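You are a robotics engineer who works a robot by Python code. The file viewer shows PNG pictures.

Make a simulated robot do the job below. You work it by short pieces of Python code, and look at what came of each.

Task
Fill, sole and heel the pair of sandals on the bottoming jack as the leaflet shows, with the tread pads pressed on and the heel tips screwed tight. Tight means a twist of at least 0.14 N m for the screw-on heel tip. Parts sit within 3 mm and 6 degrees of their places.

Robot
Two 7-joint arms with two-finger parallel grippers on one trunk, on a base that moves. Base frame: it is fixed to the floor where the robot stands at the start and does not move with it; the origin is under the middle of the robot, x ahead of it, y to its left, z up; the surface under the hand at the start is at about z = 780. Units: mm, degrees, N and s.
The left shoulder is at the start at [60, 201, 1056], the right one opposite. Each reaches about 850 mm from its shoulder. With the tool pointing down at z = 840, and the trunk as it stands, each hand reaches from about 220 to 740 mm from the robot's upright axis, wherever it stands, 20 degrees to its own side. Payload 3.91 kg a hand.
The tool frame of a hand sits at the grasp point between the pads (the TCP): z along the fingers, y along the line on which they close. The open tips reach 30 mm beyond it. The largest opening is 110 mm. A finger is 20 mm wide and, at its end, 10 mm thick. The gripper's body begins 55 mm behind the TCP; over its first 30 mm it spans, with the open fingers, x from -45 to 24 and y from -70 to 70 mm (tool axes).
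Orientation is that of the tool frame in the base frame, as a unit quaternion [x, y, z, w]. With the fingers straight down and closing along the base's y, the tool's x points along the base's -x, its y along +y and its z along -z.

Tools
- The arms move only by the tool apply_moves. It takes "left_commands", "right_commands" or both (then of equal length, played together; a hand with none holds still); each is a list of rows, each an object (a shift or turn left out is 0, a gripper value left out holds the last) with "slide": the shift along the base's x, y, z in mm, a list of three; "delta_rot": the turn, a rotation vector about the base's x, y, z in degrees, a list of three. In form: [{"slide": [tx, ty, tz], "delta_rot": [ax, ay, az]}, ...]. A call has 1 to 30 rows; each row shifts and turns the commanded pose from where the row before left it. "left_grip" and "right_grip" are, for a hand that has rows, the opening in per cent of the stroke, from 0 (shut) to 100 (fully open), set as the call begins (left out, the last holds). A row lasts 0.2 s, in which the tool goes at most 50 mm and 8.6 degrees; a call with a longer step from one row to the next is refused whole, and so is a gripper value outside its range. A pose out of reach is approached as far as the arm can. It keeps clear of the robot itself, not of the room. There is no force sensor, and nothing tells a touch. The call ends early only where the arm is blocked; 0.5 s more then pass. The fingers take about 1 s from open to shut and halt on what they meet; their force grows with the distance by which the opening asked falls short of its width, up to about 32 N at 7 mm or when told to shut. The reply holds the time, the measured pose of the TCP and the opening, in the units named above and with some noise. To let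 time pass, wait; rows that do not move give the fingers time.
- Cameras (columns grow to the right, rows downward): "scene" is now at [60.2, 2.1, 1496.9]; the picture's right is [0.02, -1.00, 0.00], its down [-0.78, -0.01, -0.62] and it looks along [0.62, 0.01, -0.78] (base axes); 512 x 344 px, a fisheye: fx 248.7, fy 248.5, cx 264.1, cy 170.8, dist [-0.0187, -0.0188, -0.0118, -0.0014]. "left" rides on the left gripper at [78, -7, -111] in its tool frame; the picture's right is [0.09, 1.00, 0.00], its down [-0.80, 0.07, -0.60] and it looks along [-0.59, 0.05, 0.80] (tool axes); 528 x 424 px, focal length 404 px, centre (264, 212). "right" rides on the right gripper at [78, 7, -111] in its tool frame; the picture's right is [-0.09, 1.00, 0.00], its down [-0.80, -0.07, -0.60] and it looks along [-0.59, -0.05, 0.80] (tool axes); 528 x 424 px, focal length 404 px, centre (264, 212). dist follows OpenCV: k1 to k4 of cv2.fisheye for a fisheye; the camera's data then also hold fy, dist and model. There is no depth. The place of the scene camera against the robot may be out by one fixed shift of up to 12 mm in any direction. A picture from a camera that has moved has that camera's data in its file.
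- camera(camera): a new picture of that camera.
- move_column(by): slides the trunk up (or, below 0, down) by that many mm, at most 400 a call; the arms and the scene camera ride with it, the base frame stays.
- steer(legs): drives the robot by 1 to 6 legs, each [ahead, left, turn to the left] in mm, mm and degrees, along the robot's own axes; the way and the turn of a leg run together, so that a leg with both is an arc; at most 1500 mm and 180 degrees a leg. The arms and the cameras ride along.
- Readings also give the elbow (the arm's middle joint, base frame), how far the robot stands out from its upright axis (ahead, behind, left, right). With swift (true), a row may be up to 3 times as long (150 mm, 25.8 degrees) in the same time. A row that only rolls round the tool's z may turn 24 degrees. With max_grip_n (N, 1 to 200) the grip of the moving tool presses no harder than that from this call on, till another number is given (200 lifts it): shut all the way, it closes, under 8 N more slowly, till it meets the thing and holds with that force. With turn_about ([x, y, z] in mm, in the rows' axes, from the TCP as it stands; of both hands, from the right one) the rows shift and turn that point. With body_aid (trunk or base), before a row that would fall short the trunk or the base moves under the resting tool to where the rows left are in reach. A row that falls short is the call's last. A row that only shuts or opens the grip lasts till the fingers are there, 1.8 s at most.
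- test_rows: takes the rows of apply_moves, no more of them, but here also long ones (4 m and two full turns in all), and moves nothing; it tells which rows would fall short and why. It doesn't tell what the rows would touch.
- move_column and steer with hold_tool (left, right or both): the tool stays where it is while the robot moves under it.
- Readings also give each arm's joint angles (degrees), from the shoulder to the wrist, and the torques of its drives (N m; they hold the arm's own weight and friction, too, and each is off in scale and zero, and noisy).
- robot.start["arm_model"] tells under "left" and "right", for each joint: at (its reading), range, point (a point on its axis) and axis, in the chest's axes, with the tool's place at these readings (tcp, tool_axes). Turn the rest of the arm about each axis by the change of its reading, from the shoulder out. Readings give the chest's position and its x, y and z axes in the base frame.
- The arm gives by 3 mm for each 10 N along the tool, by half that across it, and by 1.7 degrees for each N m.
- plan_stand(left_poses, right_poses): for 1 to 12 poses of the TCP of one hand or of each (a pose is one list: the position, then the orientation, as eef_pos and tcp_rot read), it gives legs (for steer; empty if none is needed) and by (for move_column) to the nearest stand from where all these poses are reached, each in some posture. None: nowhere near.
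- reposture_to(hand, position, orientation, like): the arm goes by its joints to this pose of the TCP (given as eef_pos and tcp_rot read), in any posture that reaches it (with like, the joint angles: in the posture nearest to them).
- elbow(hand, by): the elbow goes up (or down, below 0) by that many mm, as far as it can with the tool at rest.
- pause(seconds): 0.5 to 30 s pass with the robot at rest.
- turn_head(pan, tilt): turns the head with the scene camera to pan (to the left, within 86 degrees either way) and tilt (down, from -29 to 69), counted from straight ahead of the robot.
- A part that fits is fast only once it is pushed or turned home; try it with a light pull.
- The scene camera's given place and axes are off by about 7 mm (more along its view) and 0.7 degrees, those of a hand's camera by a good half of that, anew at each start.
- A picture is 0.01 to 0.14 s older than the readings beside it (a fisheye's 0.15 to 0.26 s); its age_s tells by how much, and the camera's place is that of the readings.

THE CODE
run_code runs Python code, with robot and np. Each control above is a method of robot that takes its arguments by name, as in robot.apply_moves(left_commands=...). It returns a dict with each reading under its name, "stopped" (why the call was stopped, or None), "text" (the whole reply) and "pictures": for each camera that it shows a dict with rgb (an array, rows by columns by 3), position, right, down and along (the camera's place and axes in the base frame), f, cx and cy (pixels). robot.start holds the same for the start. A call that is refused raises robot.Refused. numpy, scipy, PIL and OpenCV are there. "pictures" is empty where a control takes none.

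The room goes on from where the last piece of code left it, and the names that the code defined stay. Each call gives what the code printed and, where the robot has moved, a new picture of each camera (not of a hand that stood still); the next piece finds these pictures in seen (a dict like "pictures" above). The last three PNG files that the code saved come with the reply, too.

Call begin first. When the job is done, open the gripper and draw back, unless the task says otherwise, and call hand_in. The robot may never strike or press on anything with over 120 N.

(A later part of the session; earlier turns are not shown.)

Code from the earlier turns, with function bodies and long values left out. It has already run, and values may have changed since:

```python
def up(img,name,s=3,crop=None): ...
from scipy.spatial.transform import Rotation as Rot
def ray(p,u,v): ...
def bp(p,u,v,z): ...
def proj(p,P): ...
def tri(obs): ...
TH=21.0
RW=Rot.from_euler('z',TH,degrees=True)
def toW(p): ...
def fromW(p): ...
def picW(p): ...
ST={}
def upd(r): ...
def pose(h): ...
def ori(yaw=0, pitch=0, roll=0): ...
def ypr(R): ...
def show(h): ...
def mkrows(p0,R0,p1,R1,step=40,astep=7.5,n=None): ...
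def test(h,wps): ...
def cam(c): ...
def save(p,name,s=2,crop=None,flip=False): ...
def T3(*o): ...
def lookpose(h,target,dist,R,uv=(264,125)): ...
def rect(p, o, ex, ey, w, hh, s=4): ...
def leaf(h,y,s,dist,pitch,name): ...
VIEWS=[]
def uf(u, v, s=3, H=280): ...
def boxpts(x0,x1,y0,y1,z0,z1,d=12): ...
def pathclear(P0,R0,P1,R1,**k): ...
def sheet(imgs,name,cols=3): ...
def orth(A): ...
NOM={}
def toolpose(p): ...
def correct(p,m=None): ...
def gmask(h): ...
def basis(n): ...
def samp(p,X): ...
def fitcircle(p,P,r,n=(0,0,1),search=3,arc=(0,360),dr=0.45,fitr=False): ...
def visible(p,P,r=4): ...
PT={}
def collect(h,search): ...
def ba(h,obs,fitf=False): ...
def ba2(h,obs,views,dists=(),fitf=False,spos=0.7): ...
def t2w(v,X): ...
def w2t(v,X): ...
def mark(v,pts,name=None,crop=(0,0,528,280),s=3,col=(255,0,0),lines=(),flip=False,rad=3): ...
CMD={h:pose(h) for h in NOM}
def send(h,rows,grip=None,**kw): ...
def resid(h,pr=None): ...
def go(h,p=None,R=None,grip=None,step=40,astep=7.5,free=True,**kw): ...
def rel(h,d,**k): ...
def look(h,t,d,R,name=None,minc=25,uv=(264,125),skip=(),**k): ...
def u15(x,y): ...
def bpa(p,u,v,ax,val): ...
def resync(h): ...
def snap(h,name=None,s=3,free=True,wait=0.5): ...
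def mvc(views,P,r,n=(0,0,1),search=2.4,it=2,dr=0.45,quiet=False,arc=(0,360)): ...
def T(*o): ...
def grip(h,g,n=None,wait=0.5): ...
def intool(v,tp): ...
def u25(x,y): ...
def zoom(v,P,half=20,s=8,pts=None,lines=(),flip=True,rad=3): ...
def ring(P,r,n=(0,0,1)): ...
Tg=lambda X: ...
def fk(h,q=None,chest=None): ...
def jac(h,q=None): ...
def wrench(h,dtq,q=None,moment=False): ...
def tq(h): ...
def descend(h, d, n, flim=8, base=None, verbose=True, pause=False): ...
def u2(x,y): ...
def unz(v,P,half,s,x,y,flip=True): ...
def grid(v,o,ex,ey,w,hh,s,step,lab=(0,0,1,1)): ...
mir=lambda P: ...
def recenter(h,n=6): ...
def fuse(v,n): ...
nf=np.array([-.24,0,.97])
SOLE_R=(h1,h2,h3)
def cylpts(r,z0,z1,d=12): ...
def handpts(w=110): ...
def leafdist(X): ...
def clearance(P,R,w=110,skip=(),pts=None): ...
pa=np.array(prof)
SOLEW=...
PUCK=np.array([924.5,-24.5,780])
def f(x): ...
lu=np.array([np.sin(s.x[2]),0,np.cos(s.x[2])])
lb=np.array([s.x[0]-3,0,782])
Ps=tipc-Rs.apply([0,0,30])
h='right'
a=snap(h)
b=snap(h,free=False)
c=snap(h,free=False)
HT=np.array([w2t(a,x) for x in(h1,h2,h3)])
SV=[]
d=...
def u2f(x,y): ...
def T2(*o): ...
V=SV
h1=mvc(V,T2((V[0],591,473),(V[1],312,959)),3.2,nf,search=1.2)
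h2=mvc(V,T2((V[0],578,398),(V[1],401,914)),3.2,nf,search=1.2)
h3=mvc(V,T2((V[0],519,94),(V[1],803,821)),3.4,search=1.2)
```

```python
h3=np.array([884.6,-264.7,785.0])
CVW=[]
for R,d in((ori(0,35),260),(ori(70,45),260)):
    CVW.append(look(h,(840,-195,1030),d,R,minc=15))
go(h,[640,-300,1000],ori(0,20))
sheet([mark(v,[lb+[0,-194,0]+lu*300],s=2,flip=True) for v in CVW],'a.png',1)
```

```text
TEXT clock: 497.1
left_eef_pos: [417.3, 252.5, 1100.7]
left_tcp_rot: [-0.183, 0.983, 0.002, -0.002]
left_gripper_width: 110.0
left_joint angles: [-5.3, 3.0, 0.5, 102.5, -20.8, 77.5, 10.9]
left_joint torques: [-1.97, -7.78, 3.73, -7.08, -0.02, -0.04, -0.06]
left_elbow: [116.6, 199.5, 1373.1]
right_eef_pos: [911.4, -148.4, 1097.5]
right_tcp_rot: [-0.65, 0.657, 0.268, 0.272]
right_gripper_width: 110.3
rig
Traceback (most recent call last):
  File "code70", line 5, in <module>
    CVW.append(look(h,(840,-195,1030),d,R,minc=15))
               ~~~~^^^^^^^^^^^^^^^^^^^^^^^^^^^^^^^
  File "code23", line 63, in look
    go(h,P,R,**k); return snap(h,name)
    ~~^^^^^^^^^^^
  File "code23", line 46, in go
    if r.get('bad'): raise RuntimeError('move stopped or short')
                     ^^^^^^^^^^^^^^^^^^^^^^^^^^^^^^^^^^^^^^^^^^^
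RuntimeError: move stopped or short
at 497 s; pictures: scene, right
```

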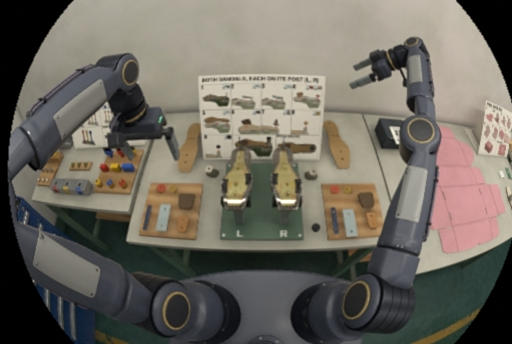

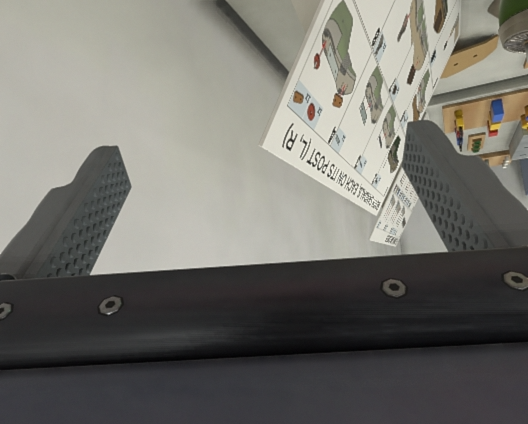

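```python
print(ST['text'][-500:])
CVW.append(snap(h))
go(h,[640,-300,1000],ori(0,20)); print(snap(h)['res'])
sheet([zoom(v,[842,-194,1040],half=30,s=8) for v in CVW],'a.png',2)
```

```text
ight hand out of reach, approached as far as the arm can: row 10 (row 10: joint 4 at its end (1 is at the shoulder); short by 4.0 mm and 2.0 degrees)
right joints allow a turn about the tool's z of: [250.0, -90.0]
trunk travel left (down, up): [-501.0, 89.0]
robot x, y, heading: [159.1, -125.6, 20.8]
stands out: [767.0, 287.0, 381.0, 486.0]
chest position: [159.2, -124.8, 1055.8]
chest axes: [[0.9336, 0.3583, -0.0021], [-0.3583, 0.9336, 0.0002], [0.0021, 0.0005, 1.0]]
head pan, tilt: [0.0, 55.0]
[-0.54  2.06 -0.21  0.12  0.04 -0.1 ]
at 501 s; pictures: scene, right, a.png
```

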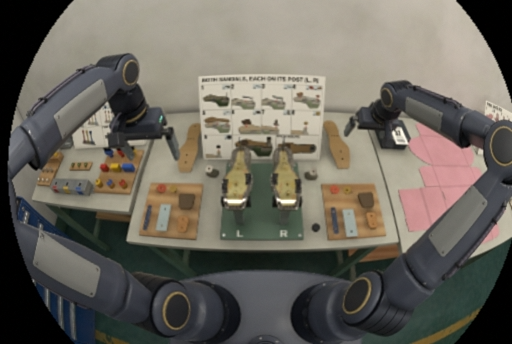

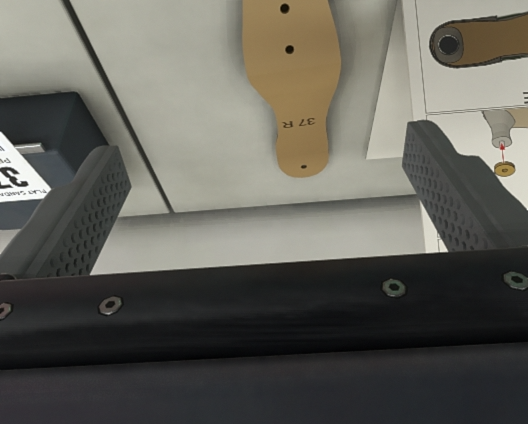

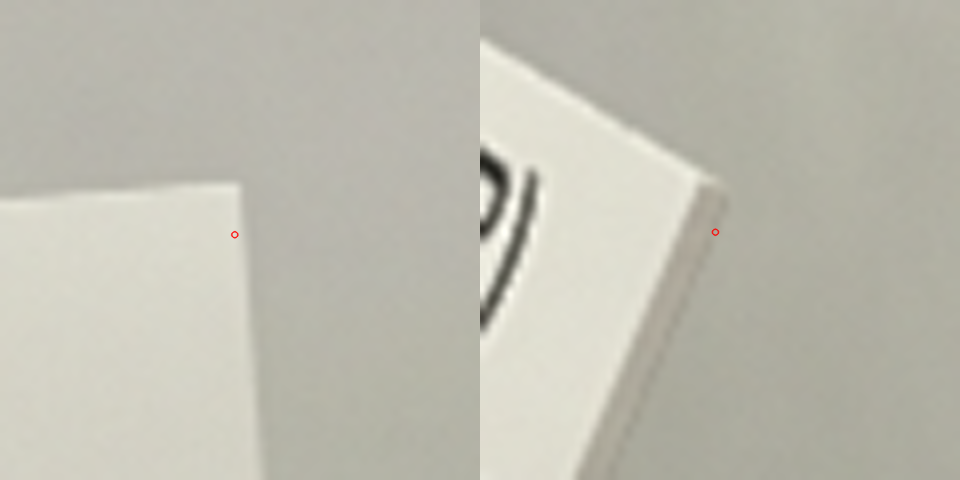

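```python
C0=[842,-194,1040]
ct,e=tri([(CVW[0],*unz(CVW[0],C0,30,8,241,184)),(CVW[1],*unz(CVW[1],C0,30,8,700,177))]); print(ct,e)
lb=np.array([689.,0,782]); lu=ct-lb; lu[1]=0; print(np.linalg.norm(lu)); lu/=np.linalg.norm(lu)
recenter('right',2)
# sole frame now
syaw=np.degrees(np.arctan2(*(h3-h1)[[1,0]])); Rz=Rot.from_euler('z',syaw,degrees=True); print(syaw)
S2W=lambda X: Rz.apply(np.array(X,float)-[674.1,-264.4,0])+[h1[0],h1[1],0]
SOLEN=S2W(SOLEW)
for pk in(35,42):
    Rs=ori(syaw,pk); a_=np.radians(pk)
    # pad centre line passes the sole's edge at the ball, 12 mm behind the tip
    Ps=S2W([716,-263,804])-Rs.apply([0,0,17])
    St=Rs.inv().apply(SOLEN-Ps); Et=Rs.inv().apply(S2W([890,-264,780.8])-Ps)
    print('pick',pk,Ps,clearance(Ps,Rs,w=96))
    for sl in(12,15,18,21):
        for yaw in(81,84):
            R=ori(yaw,pk-sl); over=8/np.tan(np.radians(sl+3))+6
            E=np.array([PUCK[0]+over*np.cos(np.radians(yaw))-4,PUCK[1]+13+over,785]); P=E-R.apply(Et)
            print(sl,yaw,P,clearance(P,R,w=76,skip=('table','plate')),clearance(P,R,w=76,skip=('table','plate','wall')),clearance(P,R,pts=St,skip=('table',)),'wrist',(P-R.apply([0,0,205])).round())
```

```text
[ 840.74 -194.69 1044.93] [0.1, 0.1]
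303.57468704587666
4.462225577311693
pick 35 [ 722.77 -275.92  817.93] (5.6, 'table')
12 81 [ 898.21 -145.39  859.52] (1.5, 'leaflet') (1.5, 'leaflet') (8.6, 'wedge') wrist [ 886. -224. 1048.]
12 84 [ 905.27 -146.61  859.52] (5.9, 'wedge') (5.9, 'wedge') (12.5, 'plate') wrist [ 897. -226. 1048.]
15 81 [ 898.04 -146.54  868.42] (0.0, 'leaflet') (0.0, 'leaflet') (10.7, 'wedge') wrist [ 887. -216. 1061.]
15 84 [ 905.16 -147.74  868.42] (6.8, 'leaflet') (6.8, 'leaflet') (13.0, 'plate') wrist [ 898. -217. 1061.]
18 81 [ 898.17 -145.78  877.09] (0.0, 'leaflet') (0.0, 'leaflet') (12.7, 'wedge') wrist [ 889. -205. 1073.]
18 84 [ 905.24 -146.95  877.09] (3.2, 'leaflet') (3.2, 'leaflet') (13.7, 'plate') wrist [ 899. -207. 1073.]
21 81 [ 898.51 -143.67  885.51] (0.0, 'leaflet') (0.0, 'leaflet') (14.6, 'plate') wrist [ 891. -193. 1084.]
21 84 [ 905.47 -144.8   885.51] (4.7, 'leaflet') (4.7, 'leaflet') (14.4, 'plate') wrist [ 900. -194. 1084.]
pick 42 [ 721.15 -276.05  816.63] (5.6, 'table')
12 81 [ 897.92 -147.22  858.59] (1.3, 'wedge') (1.3, 'wedge') (8.6, 'wedge') wrist [ 882. -248. 1036.]
12 84 [ 905.08 -148.46  858.59] (5.3, 'wedge') (5.3, 'wedge') (12.5, 'plate') wrist [ 894. -250. 1036.]
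15 81 [ 897.74 -148.42  867.59] (3.7, 'wedge') (3.7, 'wedge') (10.7, 'wedge') wrist [ 883. -240. 1050.]
15 84 [ 904.96 -149.63  867.59] (8.1, 'wedge') (8.1, 'wedge') (13.0, 'plate') wrist [ 895. -242. 1050.]
18 81 [ 897.86 -147.7   876.36] (1.2, 'leaflet') (1.2, 'leaflet') (12.7, 'wedge') wrist [ 885. -230. 1064.]
18 84 [ 905.04 -148.88  876.36] (7.9, 'leaflet') (7.9, 'leaflet') (13.7, 'plate') wrist [ 896. -232. 1064.]
21 81 [ 898.2  -145.62  884.89] (0.0, 'leaflet') (0.0, 'leaflet') (14.6, 'plate') wrist [ 887. -218. 1076.]
21 84 [ 905.26 -146.77  884.89] (5.8, 'leaflet') (5.8, 'leaflet') (14.4, 'plate') wrist [ 898. -220. 1076.]
at 501 s; pictures: none, as the robot has not moved
```

```python
for pk,xc in((35,692),(40,696),(44,700)):
    Rs=ori(syaw,pk); a_=np.radians(pk)
    Ps=S2W([xc,-263.5,783+10*np.sin(a_)])-Rs.apply([0,0,30])
    corner=Ps+Rs.apply([-10,0,30]); xs_=Rz.inv().apply(corner-[h1[0],h1[1],0])[0]+674.1
    St=Rs.inv().apply(SOLEN-Ps); Et=Rs.inv().apply(S2W([890,-264,780.8])-Ps)
    print('pick',pk,Ps,clearance(Ps,Rs,w=92,skip=('table',)),'fwd corner z',corner[2].round(1),'sole underside there',np.interp(xs_,pa[:,0],pa[:,3]).round(1))
    for sl in(14,17,20):
        for yaw in(84,86):
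            R=ori(yaw,pk-sl); over=6/np.tan(np.radians(sl+3))+4
            E=np.array([PUCK[0]+over*np.cos(np.radians(yaw))-5,PUCK[1]+13+over,786]); P=E-R.apply(Et)
            print(sl,yaw,P,clearance(P,R,w=72,skip=('table','plate')),clearance(P,R,w=72,skip=('table','plate','wall')),clearance(P,R,pts=St,skip=('table',)),'wrist',(P-R.apply([0,0,205])).round())
```

```text
pick 35 [ 691.45 -278.87  813.31] (22.0, 'leaflet') fwd corner z 794.5 sole underside there 799.3
14 84 [ 900.47 -187.67  869.61] (21.4, 'wall') (24.7, 'leaflet') (12.1, 'plate') wrist [ 893. -261. 1061.]
14 86 [ 906.63 -188.3   869.61] (15.2, 'wall') (30.2, 'leaflet') (12.1, 'plate') wrist [ 902. -262. 1061.]
17 84 [ 900.63 -186.19  880.01] (14.8, 'leaflet') (14.8, 'leaflet') (12.9, 'plate') wrist [ 894. -249. 1075.]
17 86 [ 906.74 -186.8   880.01] (14.9, 'wall') (21.2, 'leaflet') (13.0, 'plate') wrist [ 902. -250. 1075.]
20 84 [ 900.92 -183.38  890.15] (14.6, 'leaflet') (14.6, 'leaflet') (13.7, 'plate') wrist [ 895. -236. 1088.]
20 86 [ 906.94 -183.97  890.15] (14.5, 'wall') (19.0, 'leaflet') (13.7, 'plate') wrist [ 903. -237. 1088.]
pick 40 [ 693.37 -278.72  812.41] (21.4, 'leaflet') fwd corner z 795.9 sole underside there 800.0
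14 84 [ 900.64 -186.03  868.27] (21.8, 'wall') (31.5, 'leaflet') (12.1, 'plate') wrist [ 891. -275. 1053.]
14 86 [ 906.75 -186.66  868.27] (15.5, 'wall') (37.7, 'leaflet') (12.1, 'plate') wrist [ 900. -276. 1053.]
17 84 [ 900.79 -184.62  878.59] (21.3, 'wall') (25.1, 'leaflet') (12.9, 'plate') wrist [ 892. -264. 1067.]
17 86 [ 906.85 -185.23  878.59] (15.2, 'wall') (30.6, 'leaflet') (13.0, 'plate') wrist [ 901. -265. 1067.]
20 84 [ 901.08 -181.88  888.65] (18.2, 'leaflet') (18.2, 'leaflet') (13.7, 'plate') wrist [ 894. -252. 1081.]
20 86 [ 907.04 -182.48  888.65] (14.7, 'wall') (23.8, 'leaflet') (13.7, 'plate') wrist [ 902. -252. 1081.]
pick 44 [ 695.8  -278.53  811.53] (18.5, 'boardR') fwd corner z 796.9 sole underside there 800.7
14 84 [ 900.87 -183.89  866.82] (22.0, 'wall') (33.8, 'leaflet') (12.1, 'plate') wrist [ 890. -286. 1044.]
14 86 [ 906.9  -184.5   866.82] (15.6, 'wall') (40.3, 'leaflet') (12.1, 'plate') wrist [ 900. -287. 1044.]
17 84 [ 901.01 -182.55  877.03] (21.5, 'wall') (27.3, 'leaflet') (12.9, 'plate') wrist [ 891. -275. 1060.]
17 86 [ 906.99 -183.15  877.03] (15.3, 'wall') (33.4, 'leaflet') (13.0, 'plate') wrist [ 900. -276. 1060.]
20 84 [ 901.29 -179.9   886.99] (20.9, 'wall') (22.3, 'leaflet') (13.7, 'plate') wrist [ 893. -263. 1074.]
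20 86 [ 907.18 -180.49  886.99] (14.9, 'wall') (27.8, 'leaflet') (13.7, 'plate') wrist [ 901. -264. 1074.]
at 501 s; pictures: none, as the robot has not moved
```

```python
pk=40; Rs=ori(syaw,pk); Ps=S2W([696,-263.5,783.3+10*np.sin(np.radians(pk))])-Rs.apply([0,0,30])
print(pathclear(*CMD[h],Ps+[0,0,50],Rs,w=88))
go(h,Ps+[0,0,50],Rs,grip=79); snap(h); go(h,Ps+[0,0,12],step=15); a=snap(h); print(recenter(h,3))
print(a['res'],fitcircle(a,h1,3.2,nf)[0]-h1,fitcircle(a,h2,3.2,nf)[0]-h2)
go(h,Ps,step=4); a=snap(h); print(a['res'])
print(grip(h,0,n=7,wait=1)); b=snap(h,free=False); print(grip(h,0,n=25)); c=snap(h,free=False)
HT=np.array([w2t(a,x) for x in(h1,h2,h3)])
if ST['right_gripper_width']>60: rel(h,[0,0,20],step=4,free=False)
upd(robot.pause(seconds=2)); d=snap(h,free=False)
sheet([mark(v,t2w(v,HT),s=3,crop=(135,40,395,240),flip=True) for v in(a,b,c,d)],'a.png',2)
```

```text
(26.3, 'leaflet')
[-0.31  0.34 -0.19 -0.01 -0.16 -0.03]
[ 0.49 -0.04  0.21  0.02 -0.14  0.04] [ 1.08 -0.39  0.27] [ 1.44 -0.37  0.36]
[-0.31  0.27  1.56  0.06 -0.01 -0.05]
71.4
70.4
at 516 s; pictures: scene, right, a.png
```

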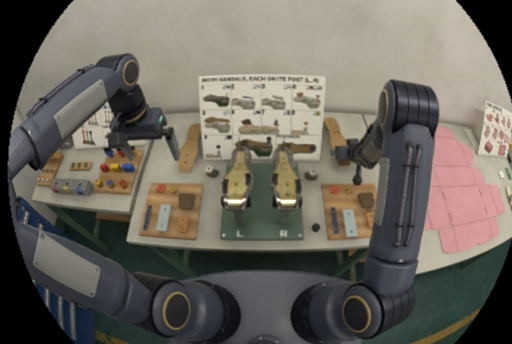

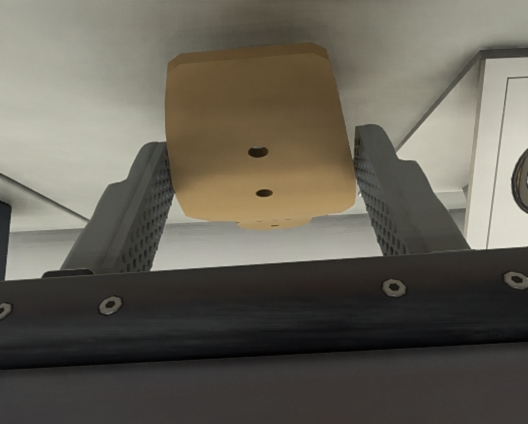

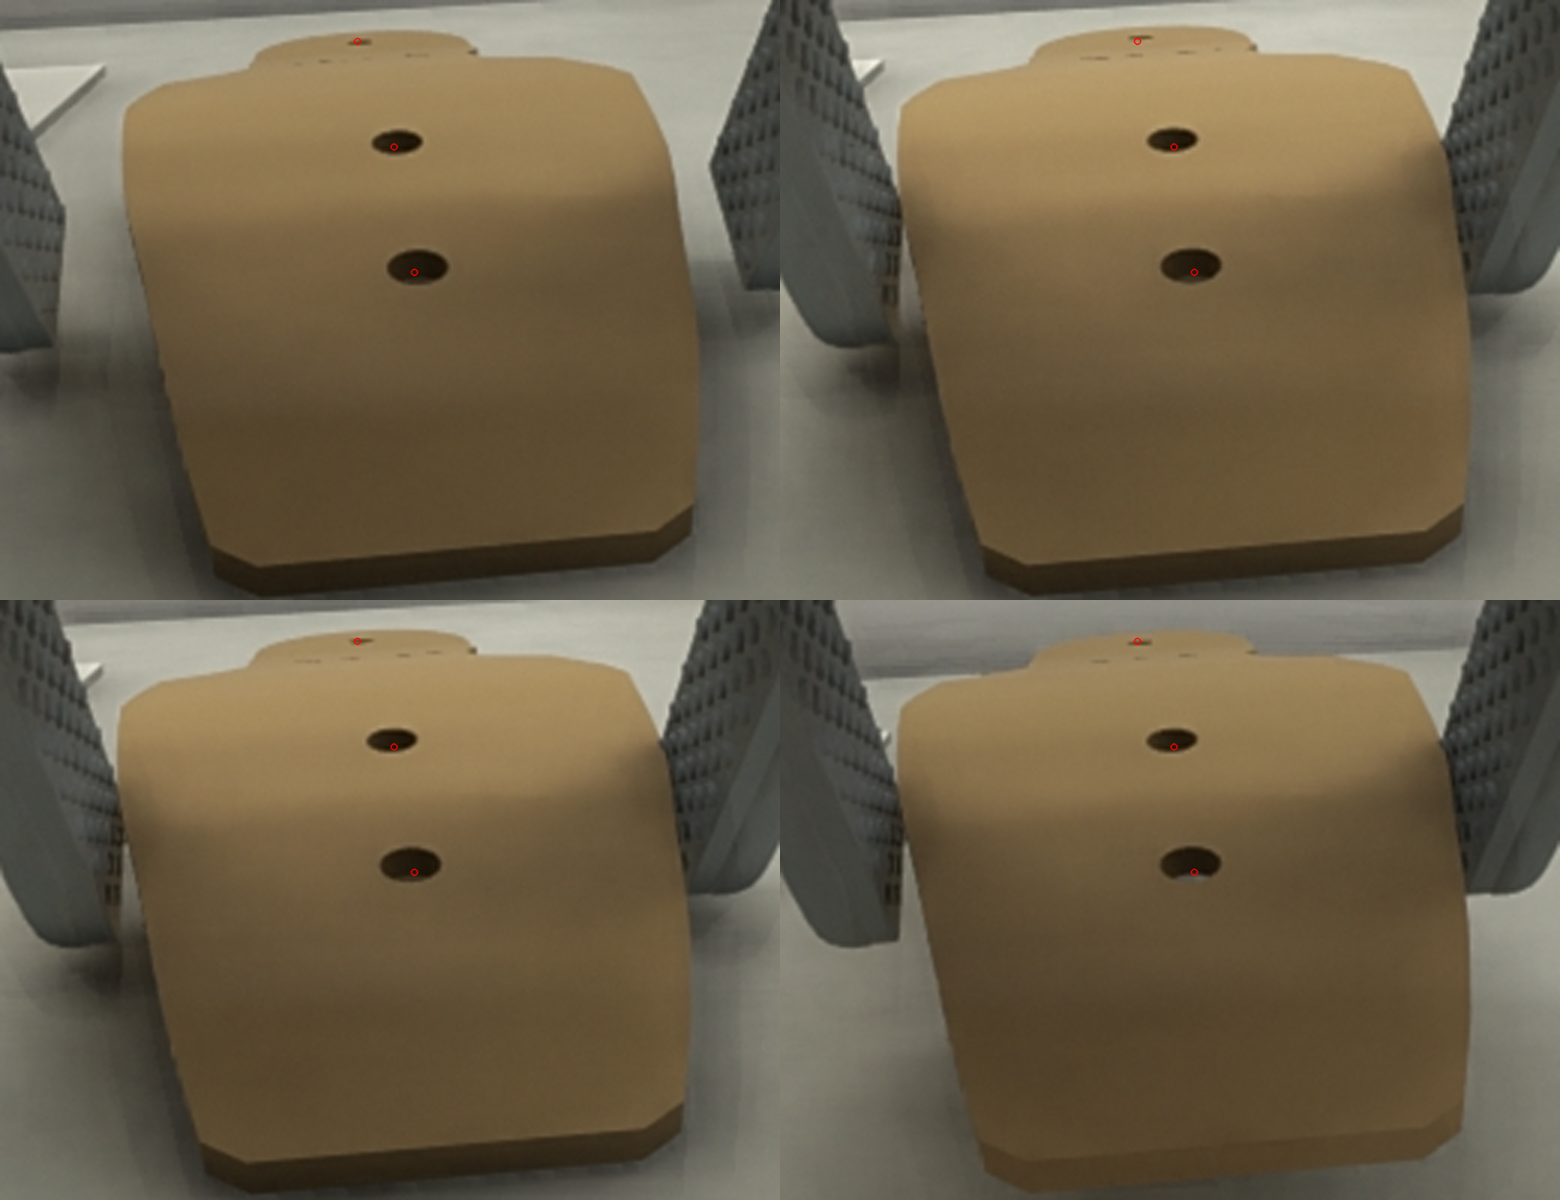

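```python
St=Rs.inv().apply(SOLEN-Ps); Et=Rs.inv().apply(S2W([890,-264,780.8])-Ps); Ps0,Rs0=Ps.copy(),Rs; HT=np.array([w2t(a,x) for x in(h1,h2,h3)])
go(h,[640,-330,950],Rs,step=25,free=False)
print(pathclear(*CMD[h],[490,-340,1080],ori(55,25),pts=St))
go(h,[490,-340,1080],ori(55,25),step=25,astep=4,free=False)
vb=[v for v in VIEWS if v['h']=='right' and abs(v['position'][2]-1178)<12 and v['position'][0]<300]
for v in vb: print(v['i'],v['position'],[bp(v,*q,0).round().tolist() for q in((207,102),(180,60),(180,73),(505,80))],[bp(v,*q,250).round().tolist() for q in((265,10),(300,27),(400,20),(450,0))])
p=robot.plan_stand(right_poses=[list(fromW(P))+list((RW*R).as_quat()) for P,R in(([901,-185,879],ori(84,23)),([880,-400,879],ori(70,23)))]); print(p['text'])
```

```text
(45.7, 'leaflet')
69 [ 286.82 -192.24 1178.85] [[404.0, -399.0, 0.0], [286.0, -458.0, 0.0], [320.0, -463.0, 0.0], [412.0, 424.0, 0.0]] [[206.0, -210.0, 250.0], [244.0, -140.0, 250.0], [248.0, 66.0, 250.0], [220.0, 164.0, 250.0]]
legs: [[150.0, -75.0, 0.0], [0.0, 0.0, 30.0]]
by: -200.0
at 521 s; pictures: scene, right
```

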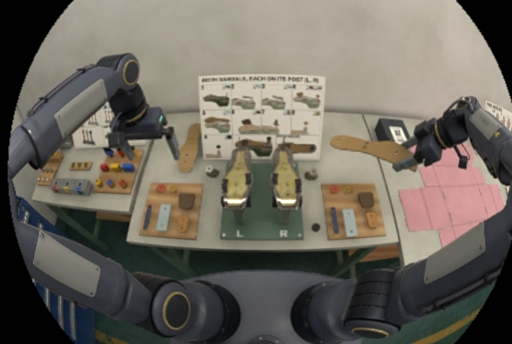

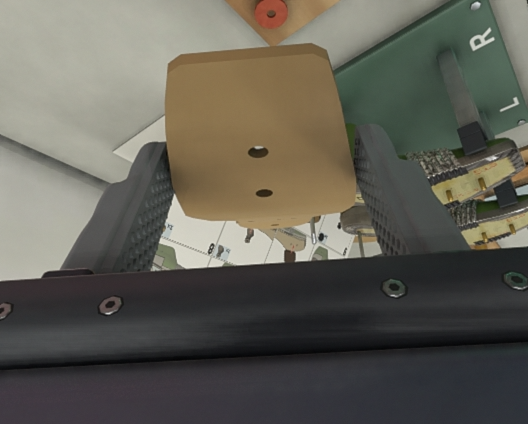

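```python
def basepose():
    x,y,t=ST['robot x, y, heading']; return np.r_[toW([x,y,0])[:2],t-TH]
def drive(x,y,th,first='turn'):
    b=basepose(); d=np.array([x,y])-b[:2]
    rot=lambda v,a: [float(v[0]*np.cos(a)+v[1]*np.sin(a)),float(-v[0]*np.sin(a)+v[1]*np.cos(a))]
    legs=[[0,0,float(th-b[2])],rot(d,np.radians(th))+[0]] if first=='turn' else [rot(d,np.radians(b[2]))+[0],[0,0,float(th-b[2])]]
    legs=[l for l in legs if np.abs(l).max()>0.5]
    r=upd(robot.steer(legs=legs)); upd(robot.pause(seconds=.5))
    for k in NOM: resync(k)
    print(basepose(),r['stopped'])
print(basepose()); drive(155,-110,25,'move'); show('right'); show('left')
Rk=ori(84,pk-17)
def rakepose(E,R): return np.array(E,float)-R.apply(Et)
Eh=np.array([921.5,9,786])
wp=[(rakepose([905,-200,830],Rk),Rk),(rakepose(Eh+[0,0,22],Rk),Rk),(rakepose(Eh,Rk),Rk),(rakepose([921.5,-200,786],Rk),Rk)]
print(wp[0][0]); t=test('right',wp)
```

```text
[103.66  -2.3   -0.2 ]
[ 149.28 -106.15   25.5 ] None
right pos [ 650.95 -245.8  1080.9 ] ypr [80.69 24.93 -0.26] w 70.4 q [-62.8, 7.0, -93.1, 102.8, -163.9, -66.3, 87.7]
left pos [ 384.77  289.12 1100.1 ] ypr [25.67 -0.12  0.3 ] w 110.0 q [-5.3, 3.3, 0.4, 102.3, -20.8, 77.4, 10.9]
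[ 884.16 -393.52  922.87]
every row is in reach
at 524 s; pictures: scene, right, left
```

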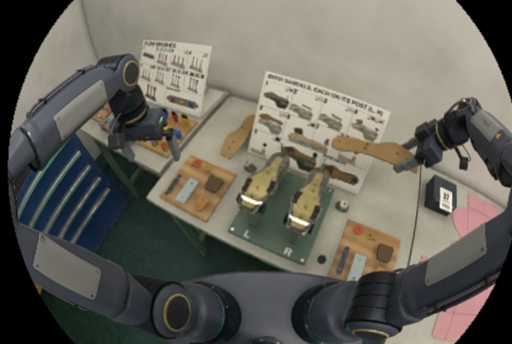

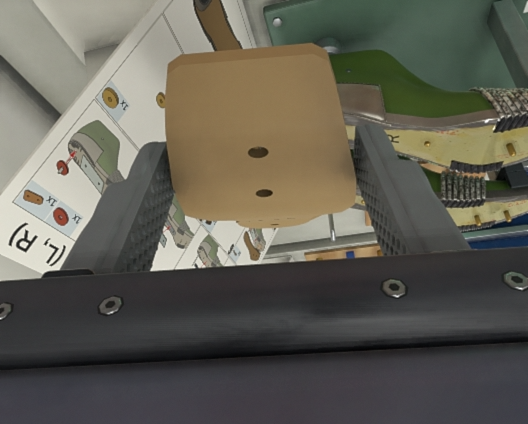

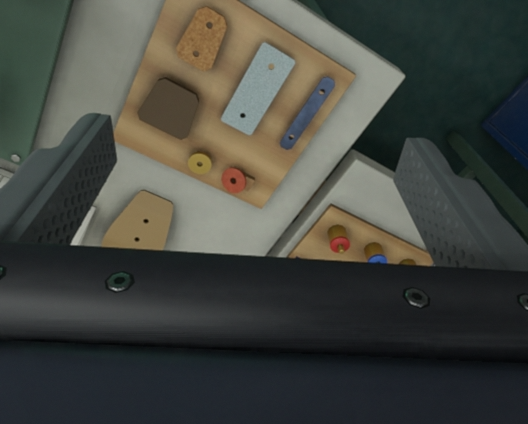

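```python
v=snap('left'); print([(fitcircle(v,PT['left',k],3.0,search=4.2)[0]-PT['left',k])[:2] for k in('cov1','cov2','cork1','cork2')])
def armclear(h):
    p,a,t,R=fk(h); X=np.vstack([p[1]+np.linspace(0,1,15)[:,None]*(p[3]-p[1]),p[3]+np.linspace(0,1,25)[:,None]*(p[5]-p[3])])
    return 'elbow',p[3].round(),'axis to leaflet',round(float(min(d.min() for d in leafdist(X)[:2])))
def gosafe(h,P,R,w,held=None,minc=12,skip=('table',),**k):
    c=pathclear(*CMD[h],P,R,w=w,skip=skip); c2_=pathclear(*CMD[h],P,R,pts=held,skip=skip) if held is not None else (99,'')
    if min(c,c2_)[0]<minc: raise RuntimeError('clearance %s %s'%(c,c2_))
    t=robot.test_rows(**{h+'_commands':mkrows(*CMD[h],P,R,n=1)})['text']
    if 'every row' not in t: raise RuntimeError(t)
    go(h,P,R,**k); return c,c2_
for P in([690,-420,1050],[860,-420,1000],wp[0][0]):
    print(gosafe('right',P,Rk,72,St,step=25,astep=4,free=False),armclear('right')); v=snap('right'); print(v['res'])
print(recenter('right')); show('right')
mark(v,t2w(v,HT),'a.png',flip=True,lines=[ring(PUCK+[0,0,12],13)])
```

```text
[array([ 0.7 , -0.33]), array([ 0.41, -0.44]), array([ 0.58, -0.22]), array([ 0.65, -0.3 ])]
((132.9, 'leaflet'), (26.3, 'lastR')) ('elbow', array([ 471., -295., 1344.]), 'axis to leaflet', 390)
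[ 1.16 -1.45 -1.16 -0.18 -0.07  0.13]
((62.1, 'wall'), (28.0, 'leaflet')) ('elbow', array([ 592., -330., 1207.]), 'axis to leaflet', 290)
[ 1.08 -0.56 -1.21 -0.08 -0.1   0.05]
((37.9, 'wall'), (44.9, 'box')) ('elbow', array([ 611., -318., 1166.]), 'axis to leaflet', 239)
[ 0.24 -1.96  0.12 -0.12 -0.04  0.05]
[ 0.83 -1.32 -0.75 -0.13 -0.07  0.07]
right pos [ 883.97 -396.09  923.4 ] ypr [84.11 23.03 -0.09] w 70.4 q [27.2, 60.5, -56.5, 35.9, -123.3, -89.9, 63.2]
at 533 s; pictures: scene, right, a.png
```

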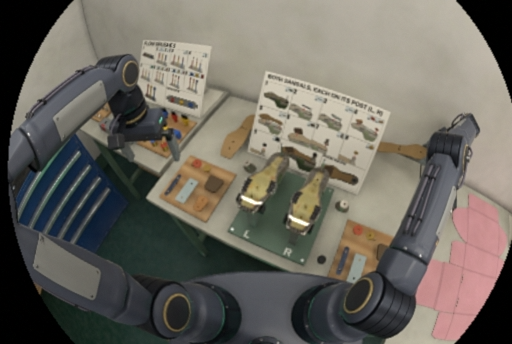

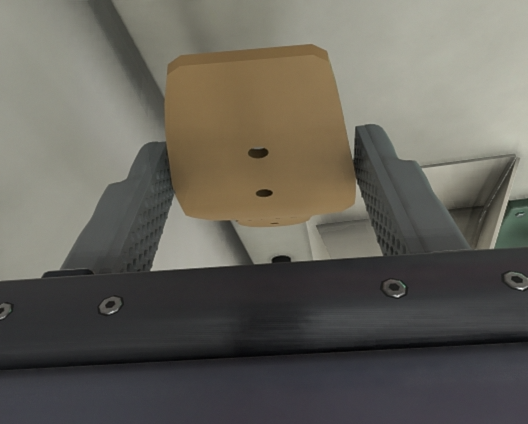

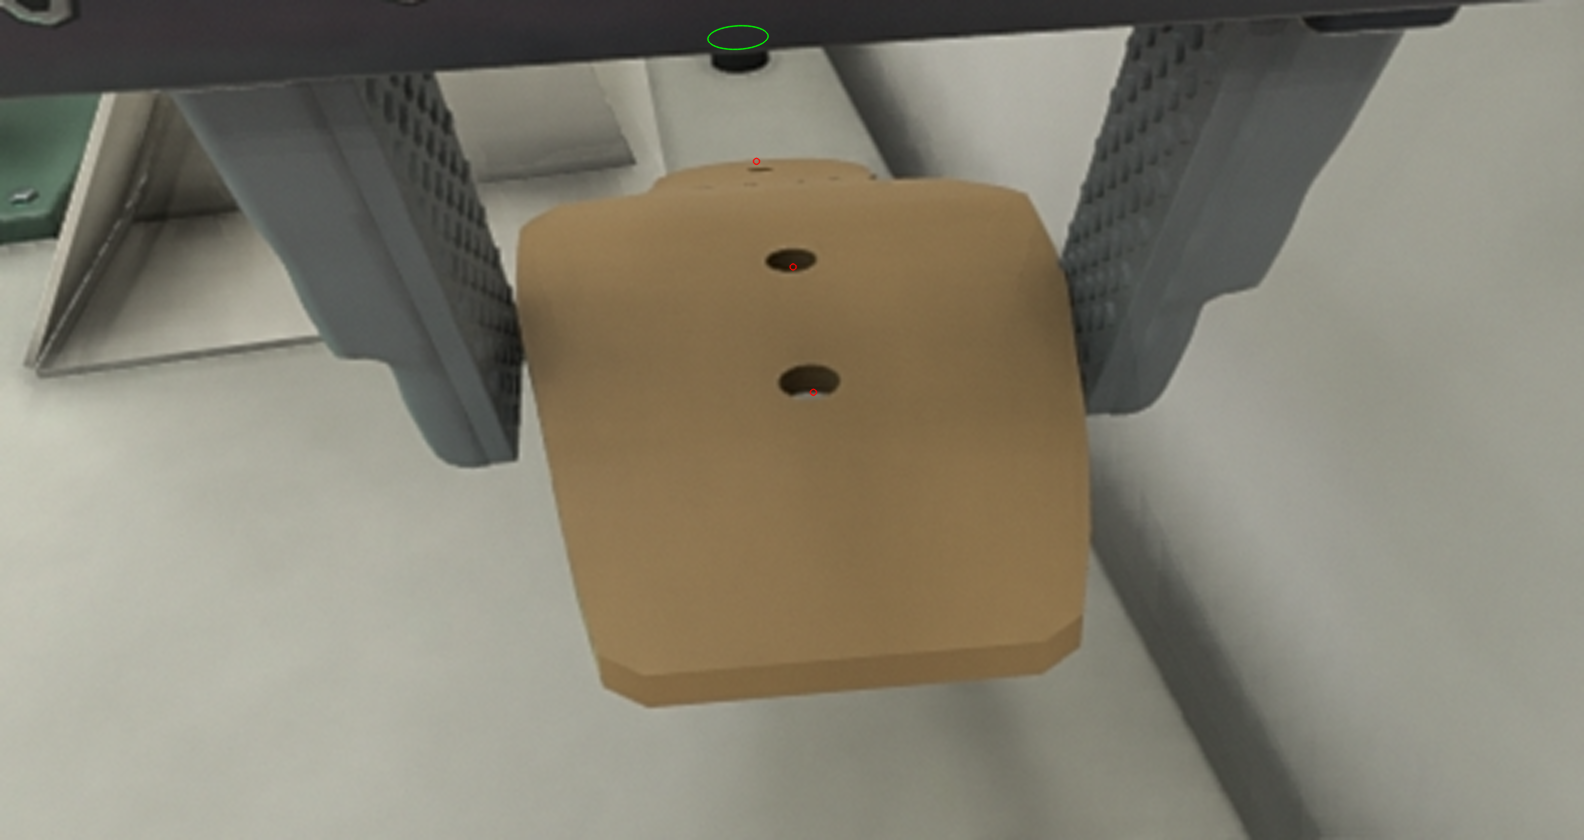

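```python
grip('right',0,n=32); ims=[]
for E in([919,-110,815],[921,-45,812],[921.5,9,812]):
    print(gosafe('right',rakepose(E,Rk),Rk,72,St,step=12,free=False,minc=10),armclear('right')); v=snap('right'); print(v['res'],v['tq'])
    ims.append(mark(v,t2w(v,HT),s=3,crop=(135,130,395,275),flip=True,lines=[ring(PUCK+[0,0,12],13)]))
sheet(ims,'a.png',2)
```

```text
((23.9, 'wall'), (30.4, 'wedge')) ('elbow', array([ 613., -262., 1176.]), 'axis to leaflet', 170)
[-1.72  0.01  0.51  0.25  0.19 -0.  ] [ -7.44 -17.13  -1.41  -5.46   0.6   -0.21  -0.03]
((21.9, 'wall'), (26.3, 'wedge')) ('elbow', array([ 607., -225., 1183.]), 'axis to leaflet', 120)
[-1.08  0.33  0.3   0.25  0.26 -0.  ] [ -7.97 -16.87  -1.48  -5.32   0.59  -0.16  -0.02]
((12.8, 'leaflet'), (24.4, 'wedge')) ('elbow', array([ 600., -194., 1185.]), 'axis to leaflet', 78)
[-2.33  1.38  0.34  0.18  0.14  0.07] [ -8.1  -17.02  -1.49  -5.39   0.62  -0.1   -0.02]
at 541 s; pictures: scene, right, a.png
```

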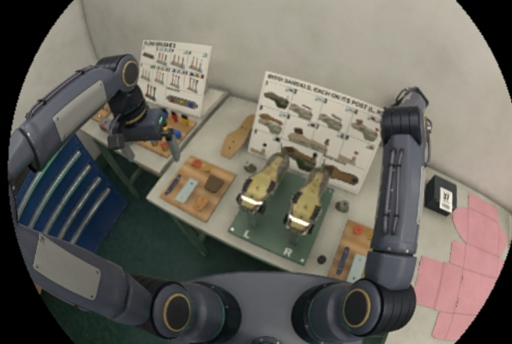

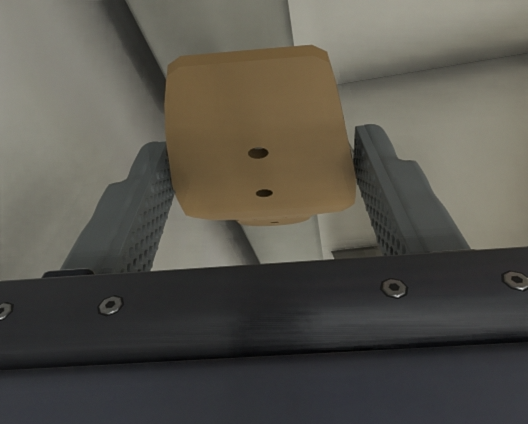

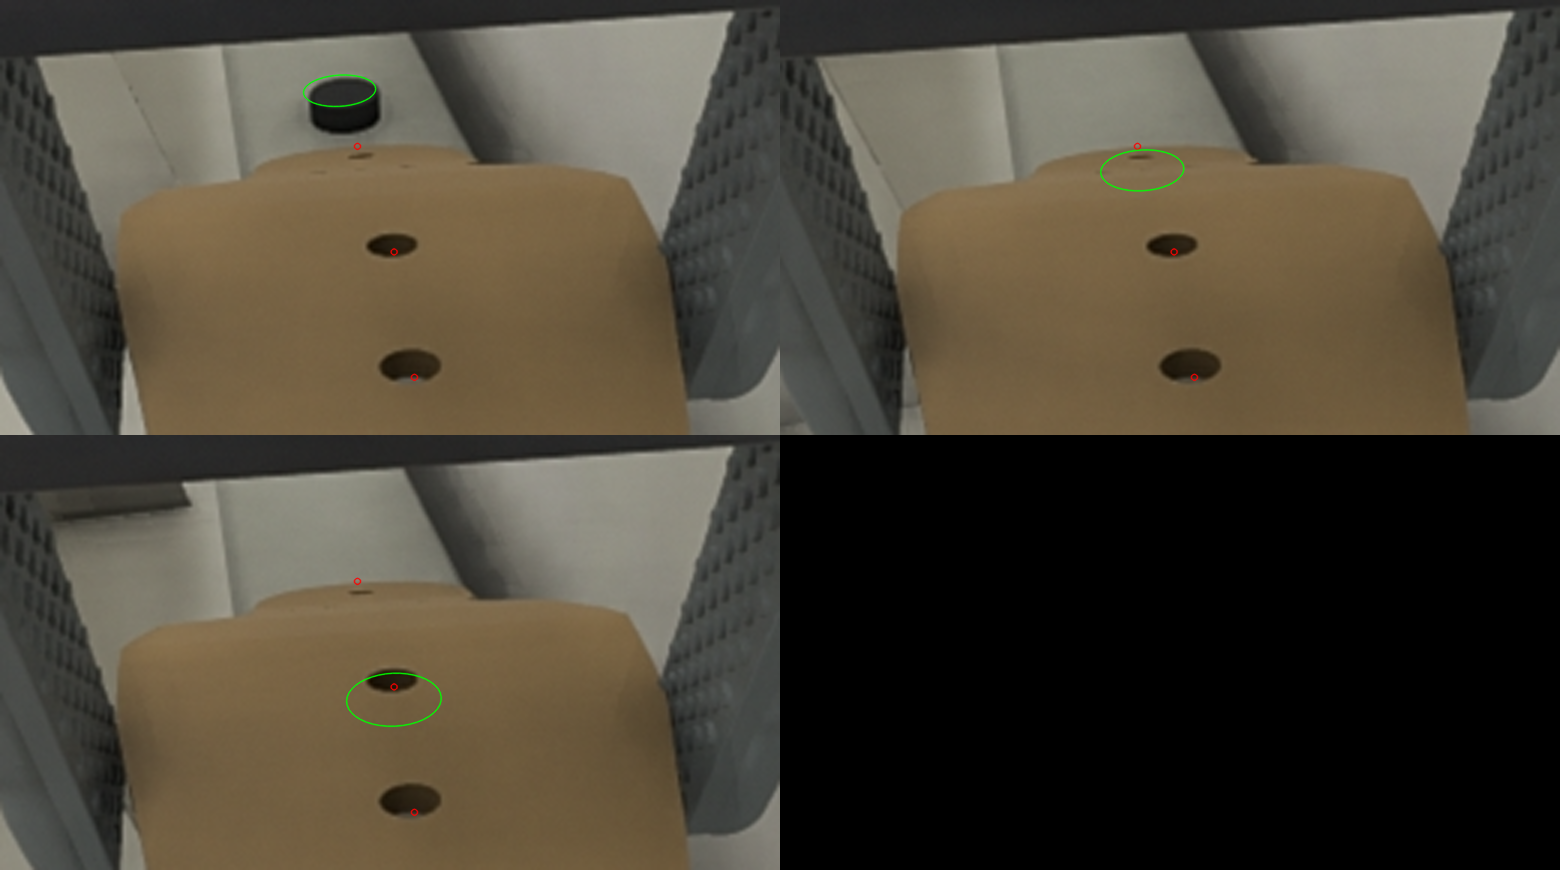

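```python
ims=[]; h='right'
def rk(E,step=6):
    c=gosafe(h,rakepose(E,Rk),Rk,72,None,step=step,free=False,minc=8); v=snap(h,free=False); print(E,c,armclear(h),v['res'][:3],v['tq'][4:]); 
    ims.append(mark(v,t2w(v,HT),s=3,crop=(135,150,395,275),flip=True)); return v
rk([922,9,797]); rk([922,9,789.5],3); rk([921,-30,789.5]); rk([919,-80,789.5]); rk([919,-80,810]); v=rk([917,-175,812],12)
sheet(ims,'a.png',2)
```

```text
[922, 9, 797] ((12.8, 'leaflet'), (99, '')) ('elbow', array([ 603., -193., 1177.]), 'axis to leaflet', 70) [-1.65  1.46 -0.47] [ 0.62 -0.14  0.  ]
[922, 9, 789.5] ((20.8, 'leaflet'), (99, '')) ('elbow', array([ 605., -194., 1174.]), 'axis to leaflet', 66) [-2.1   0.89  0.59] [ 0.6  -0.15 -0.01]
[921, -30, 789.5] ((20.9, 'wall'), (99, '')) ('elbow', array([ 609., -213., 1172.]), 'axis to leaflet', 96) [-1.35  0.47 -0.84] [ 0.51 -0.12 -0.02]
[919, -80, 789.5] ((21.9, 'wall'), (99, '')) ('elbow', array([ 614., -241., 1168.]), 'axis to leaflet', 137) [-1.36  0.8  -0.75] [ 0.41 -0.1   0.01]
[919, -80, 810] ((23.9, 'wall'), (99, '')) ('elbow', array([ 610., -241., 1178.]), 'axis to leaflet', 144) [-1.48  0.25 -0.72] [ 0.6  -0.15 -0.01]
[917, -175, 812] ((23.9, 'wall'), (99, '')) ('elbow', array([ 617., -303., 1154.]), 'axis to leaflet', 213) [-1.4  -1.24 -0.83] [ 0.58 -0.21 -0.02]
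at 553 s; pictures: scene, right, a.png
```

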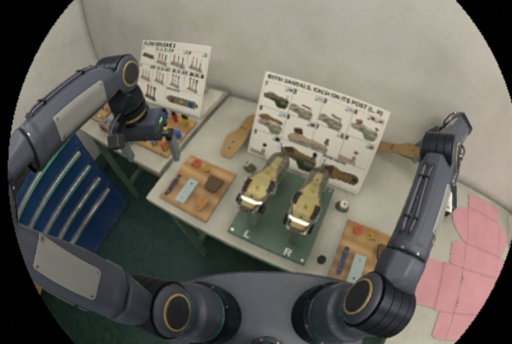

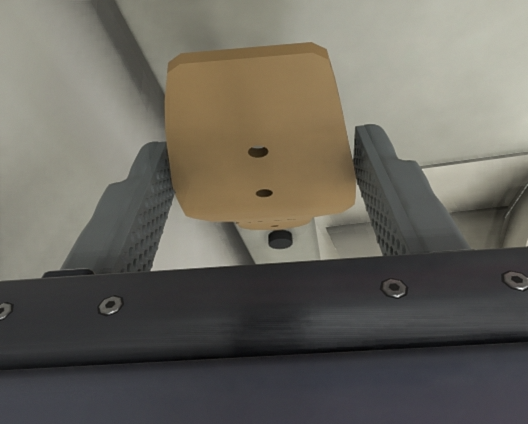

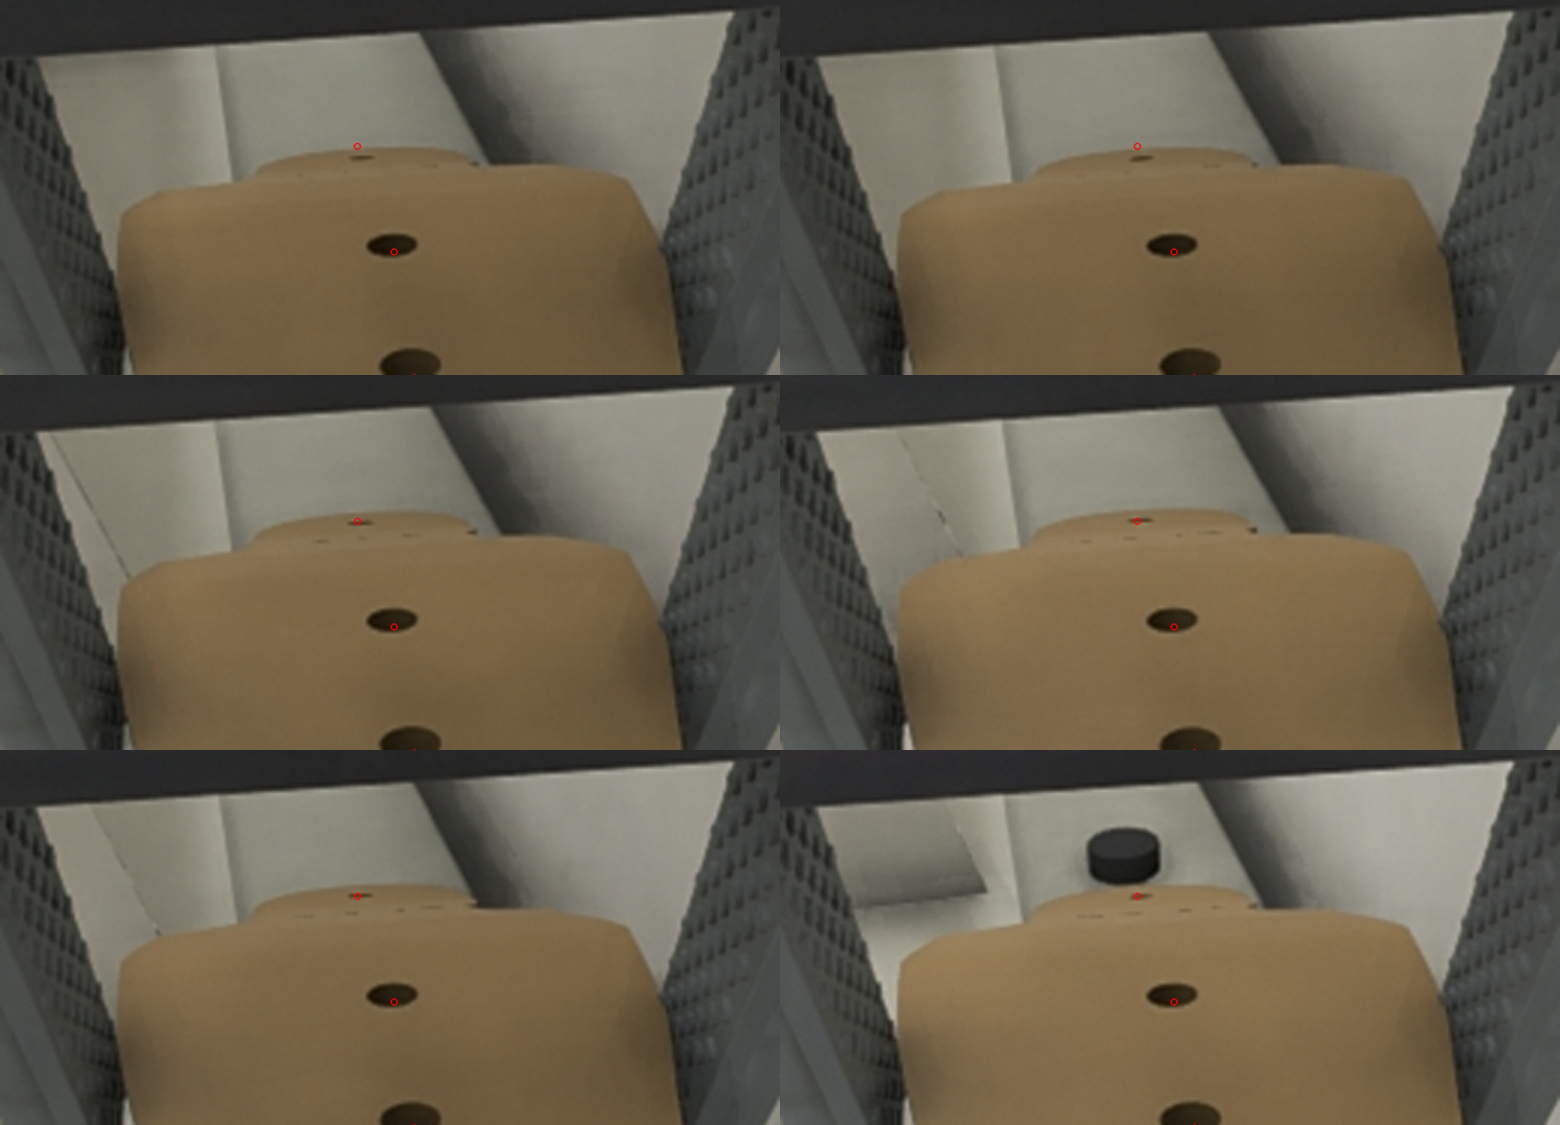

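```python
pk2,r_,s_=fitcircle(v,bp(v,280.3,242.5,792),12.5,search=4,dr=1); print(pk2,s_)
def rakeplan(puck,sl,yaw,dx=0):
    R=ori(yaw,40-sl); d=np.array([np.cos(np.radians(yaw)),np.sin(np.radians(yaw)),0]); over=8/np.tan(np.radians(sl+3))+7
    E=np.array([puck[0]+dx,puck[1],784.5])+d*(13+over); return E,R,d
for sl in(25,30,35):
    for yaw in(78,82):
        E,R,d=rakeplan(pk2,sl,yaw); P=rakepose(E+[0,0,22],R)
        print(sl,yaw,E,clearance(P,R,w=72,skip=('table',)),clearance(rakepose(E,R),R,pts=St,skip=('table',)),(P-R.apply([0,0,205])).round())
```

```text
[ 922.09 -102.85  792.  ] 8.902237043849684
25 78 [929.38 -68.57 784.5 ] (29.6, 'wall') (18.5, 'plate') [ 880. -296. 1124.]
25 82 [926.97 -68.14 784.5 ] (19.7, 'wall') (17.8, 'plate') [ 894. -299. 1124.]
30 78 [928.81 -71.23 784.5 ] (16.5, 'leaflet') (19.6, 'plate') [ 886. -271. 1143.]
30 82 [926.59 -70.84 784.5 ] (17.8, 'wall') (18.7, 'plate') [ 898. -273. 1143.]
35 78 [928.38 -73.27 784.5 ] (0.0, 'leaflet') (20.4, 'plate') [ 892. -244. 1159.]
35 82 [926.3 -72.9 784.5] (5.4, 'leaflet') (19.3, 'plate') [ 902. -245. 1159.]
at 553 s; pictures: none, as the robot has not moved
```

```python
ims=[]
E,Rk,d=rakeplan(pk2,28,78)
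rk(list(E+[-8,-80,28]),12); rk(list(E+[0,0,22]),12); rk(list(E),4); rk([921,-170,784.5]); rk([912,-275,784.5]); rk([912,-275,806]); v=rk([900,-335,830],12)
sheet(ims[1:],'a.png',2)
```

```text
[np.float64(921.0173039987436), np.float64(-150.26074832766813), np.float64(812.5)] ((25.9, 'wall'), (99, '')) ('elbow', array([ 596., -234., 1208.]), 'axis to leaflet', 176) [-1.2  -1.71 -1.22] [ 0.39 -0.1  -0.06]
[np.float64(929.0173039987436), np.float64(-70.26074832766813), np.float64(806.5)] ((22.8, 'leaflet'), (99, '')) ('elbow', array([ 590., -193., 1205.]), 'axis to leaflet', 119) [-0.69 -1.48 -0.49] [ 0.37 -0.04  0.  ]
[np.float64(929.0173039987436), np.float64(-70.26074832766813), np.float64(784.5)] ((22.8, 'leaflet'), (99, '')) ('elbow', array([ 594., -191., 1196.]), 'axis to leaflet', 103) [-1.42 -0.76 -0.91] [ 0.36 -0.06 -0.01]
[921, -170, 784.5] ((26.7, 'leaflet'), (99, '')) ('elbow', array([ 606., -246., 1189.]), 'axis to leaflet', 175) [ 0.12 -1.34 -1.76] [0.19 0.03 0.  ]
[912, -275, 784.5] ((26.5, 'box'), (99, '')) ('elbow', array([ 611., -313., 1166.]), 'axis to leaflet', 245) [-0.38  0.71 -1.99] [ 0.06 -0.02  0.  ]
[912, -275, 806] ((26.5, 'box'), (99, '')) ('elbow', array([ 608., -314., 1175.]), 'axis to leaflet', 252) [-1.1  -0.12 -1.2 ] [ 0.34 -0.11 -0.03]
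[900, -335, 830] ((42.3, 'box'), (99, '')) ('elbow', array([ 600., -363., 1164.]), 'axis to leaflet', 299) [-0.15 -0.62 -1.55] [ 0.33 -0.1  -0.02]
at 573 s; pictures: scene, right, a.png
```

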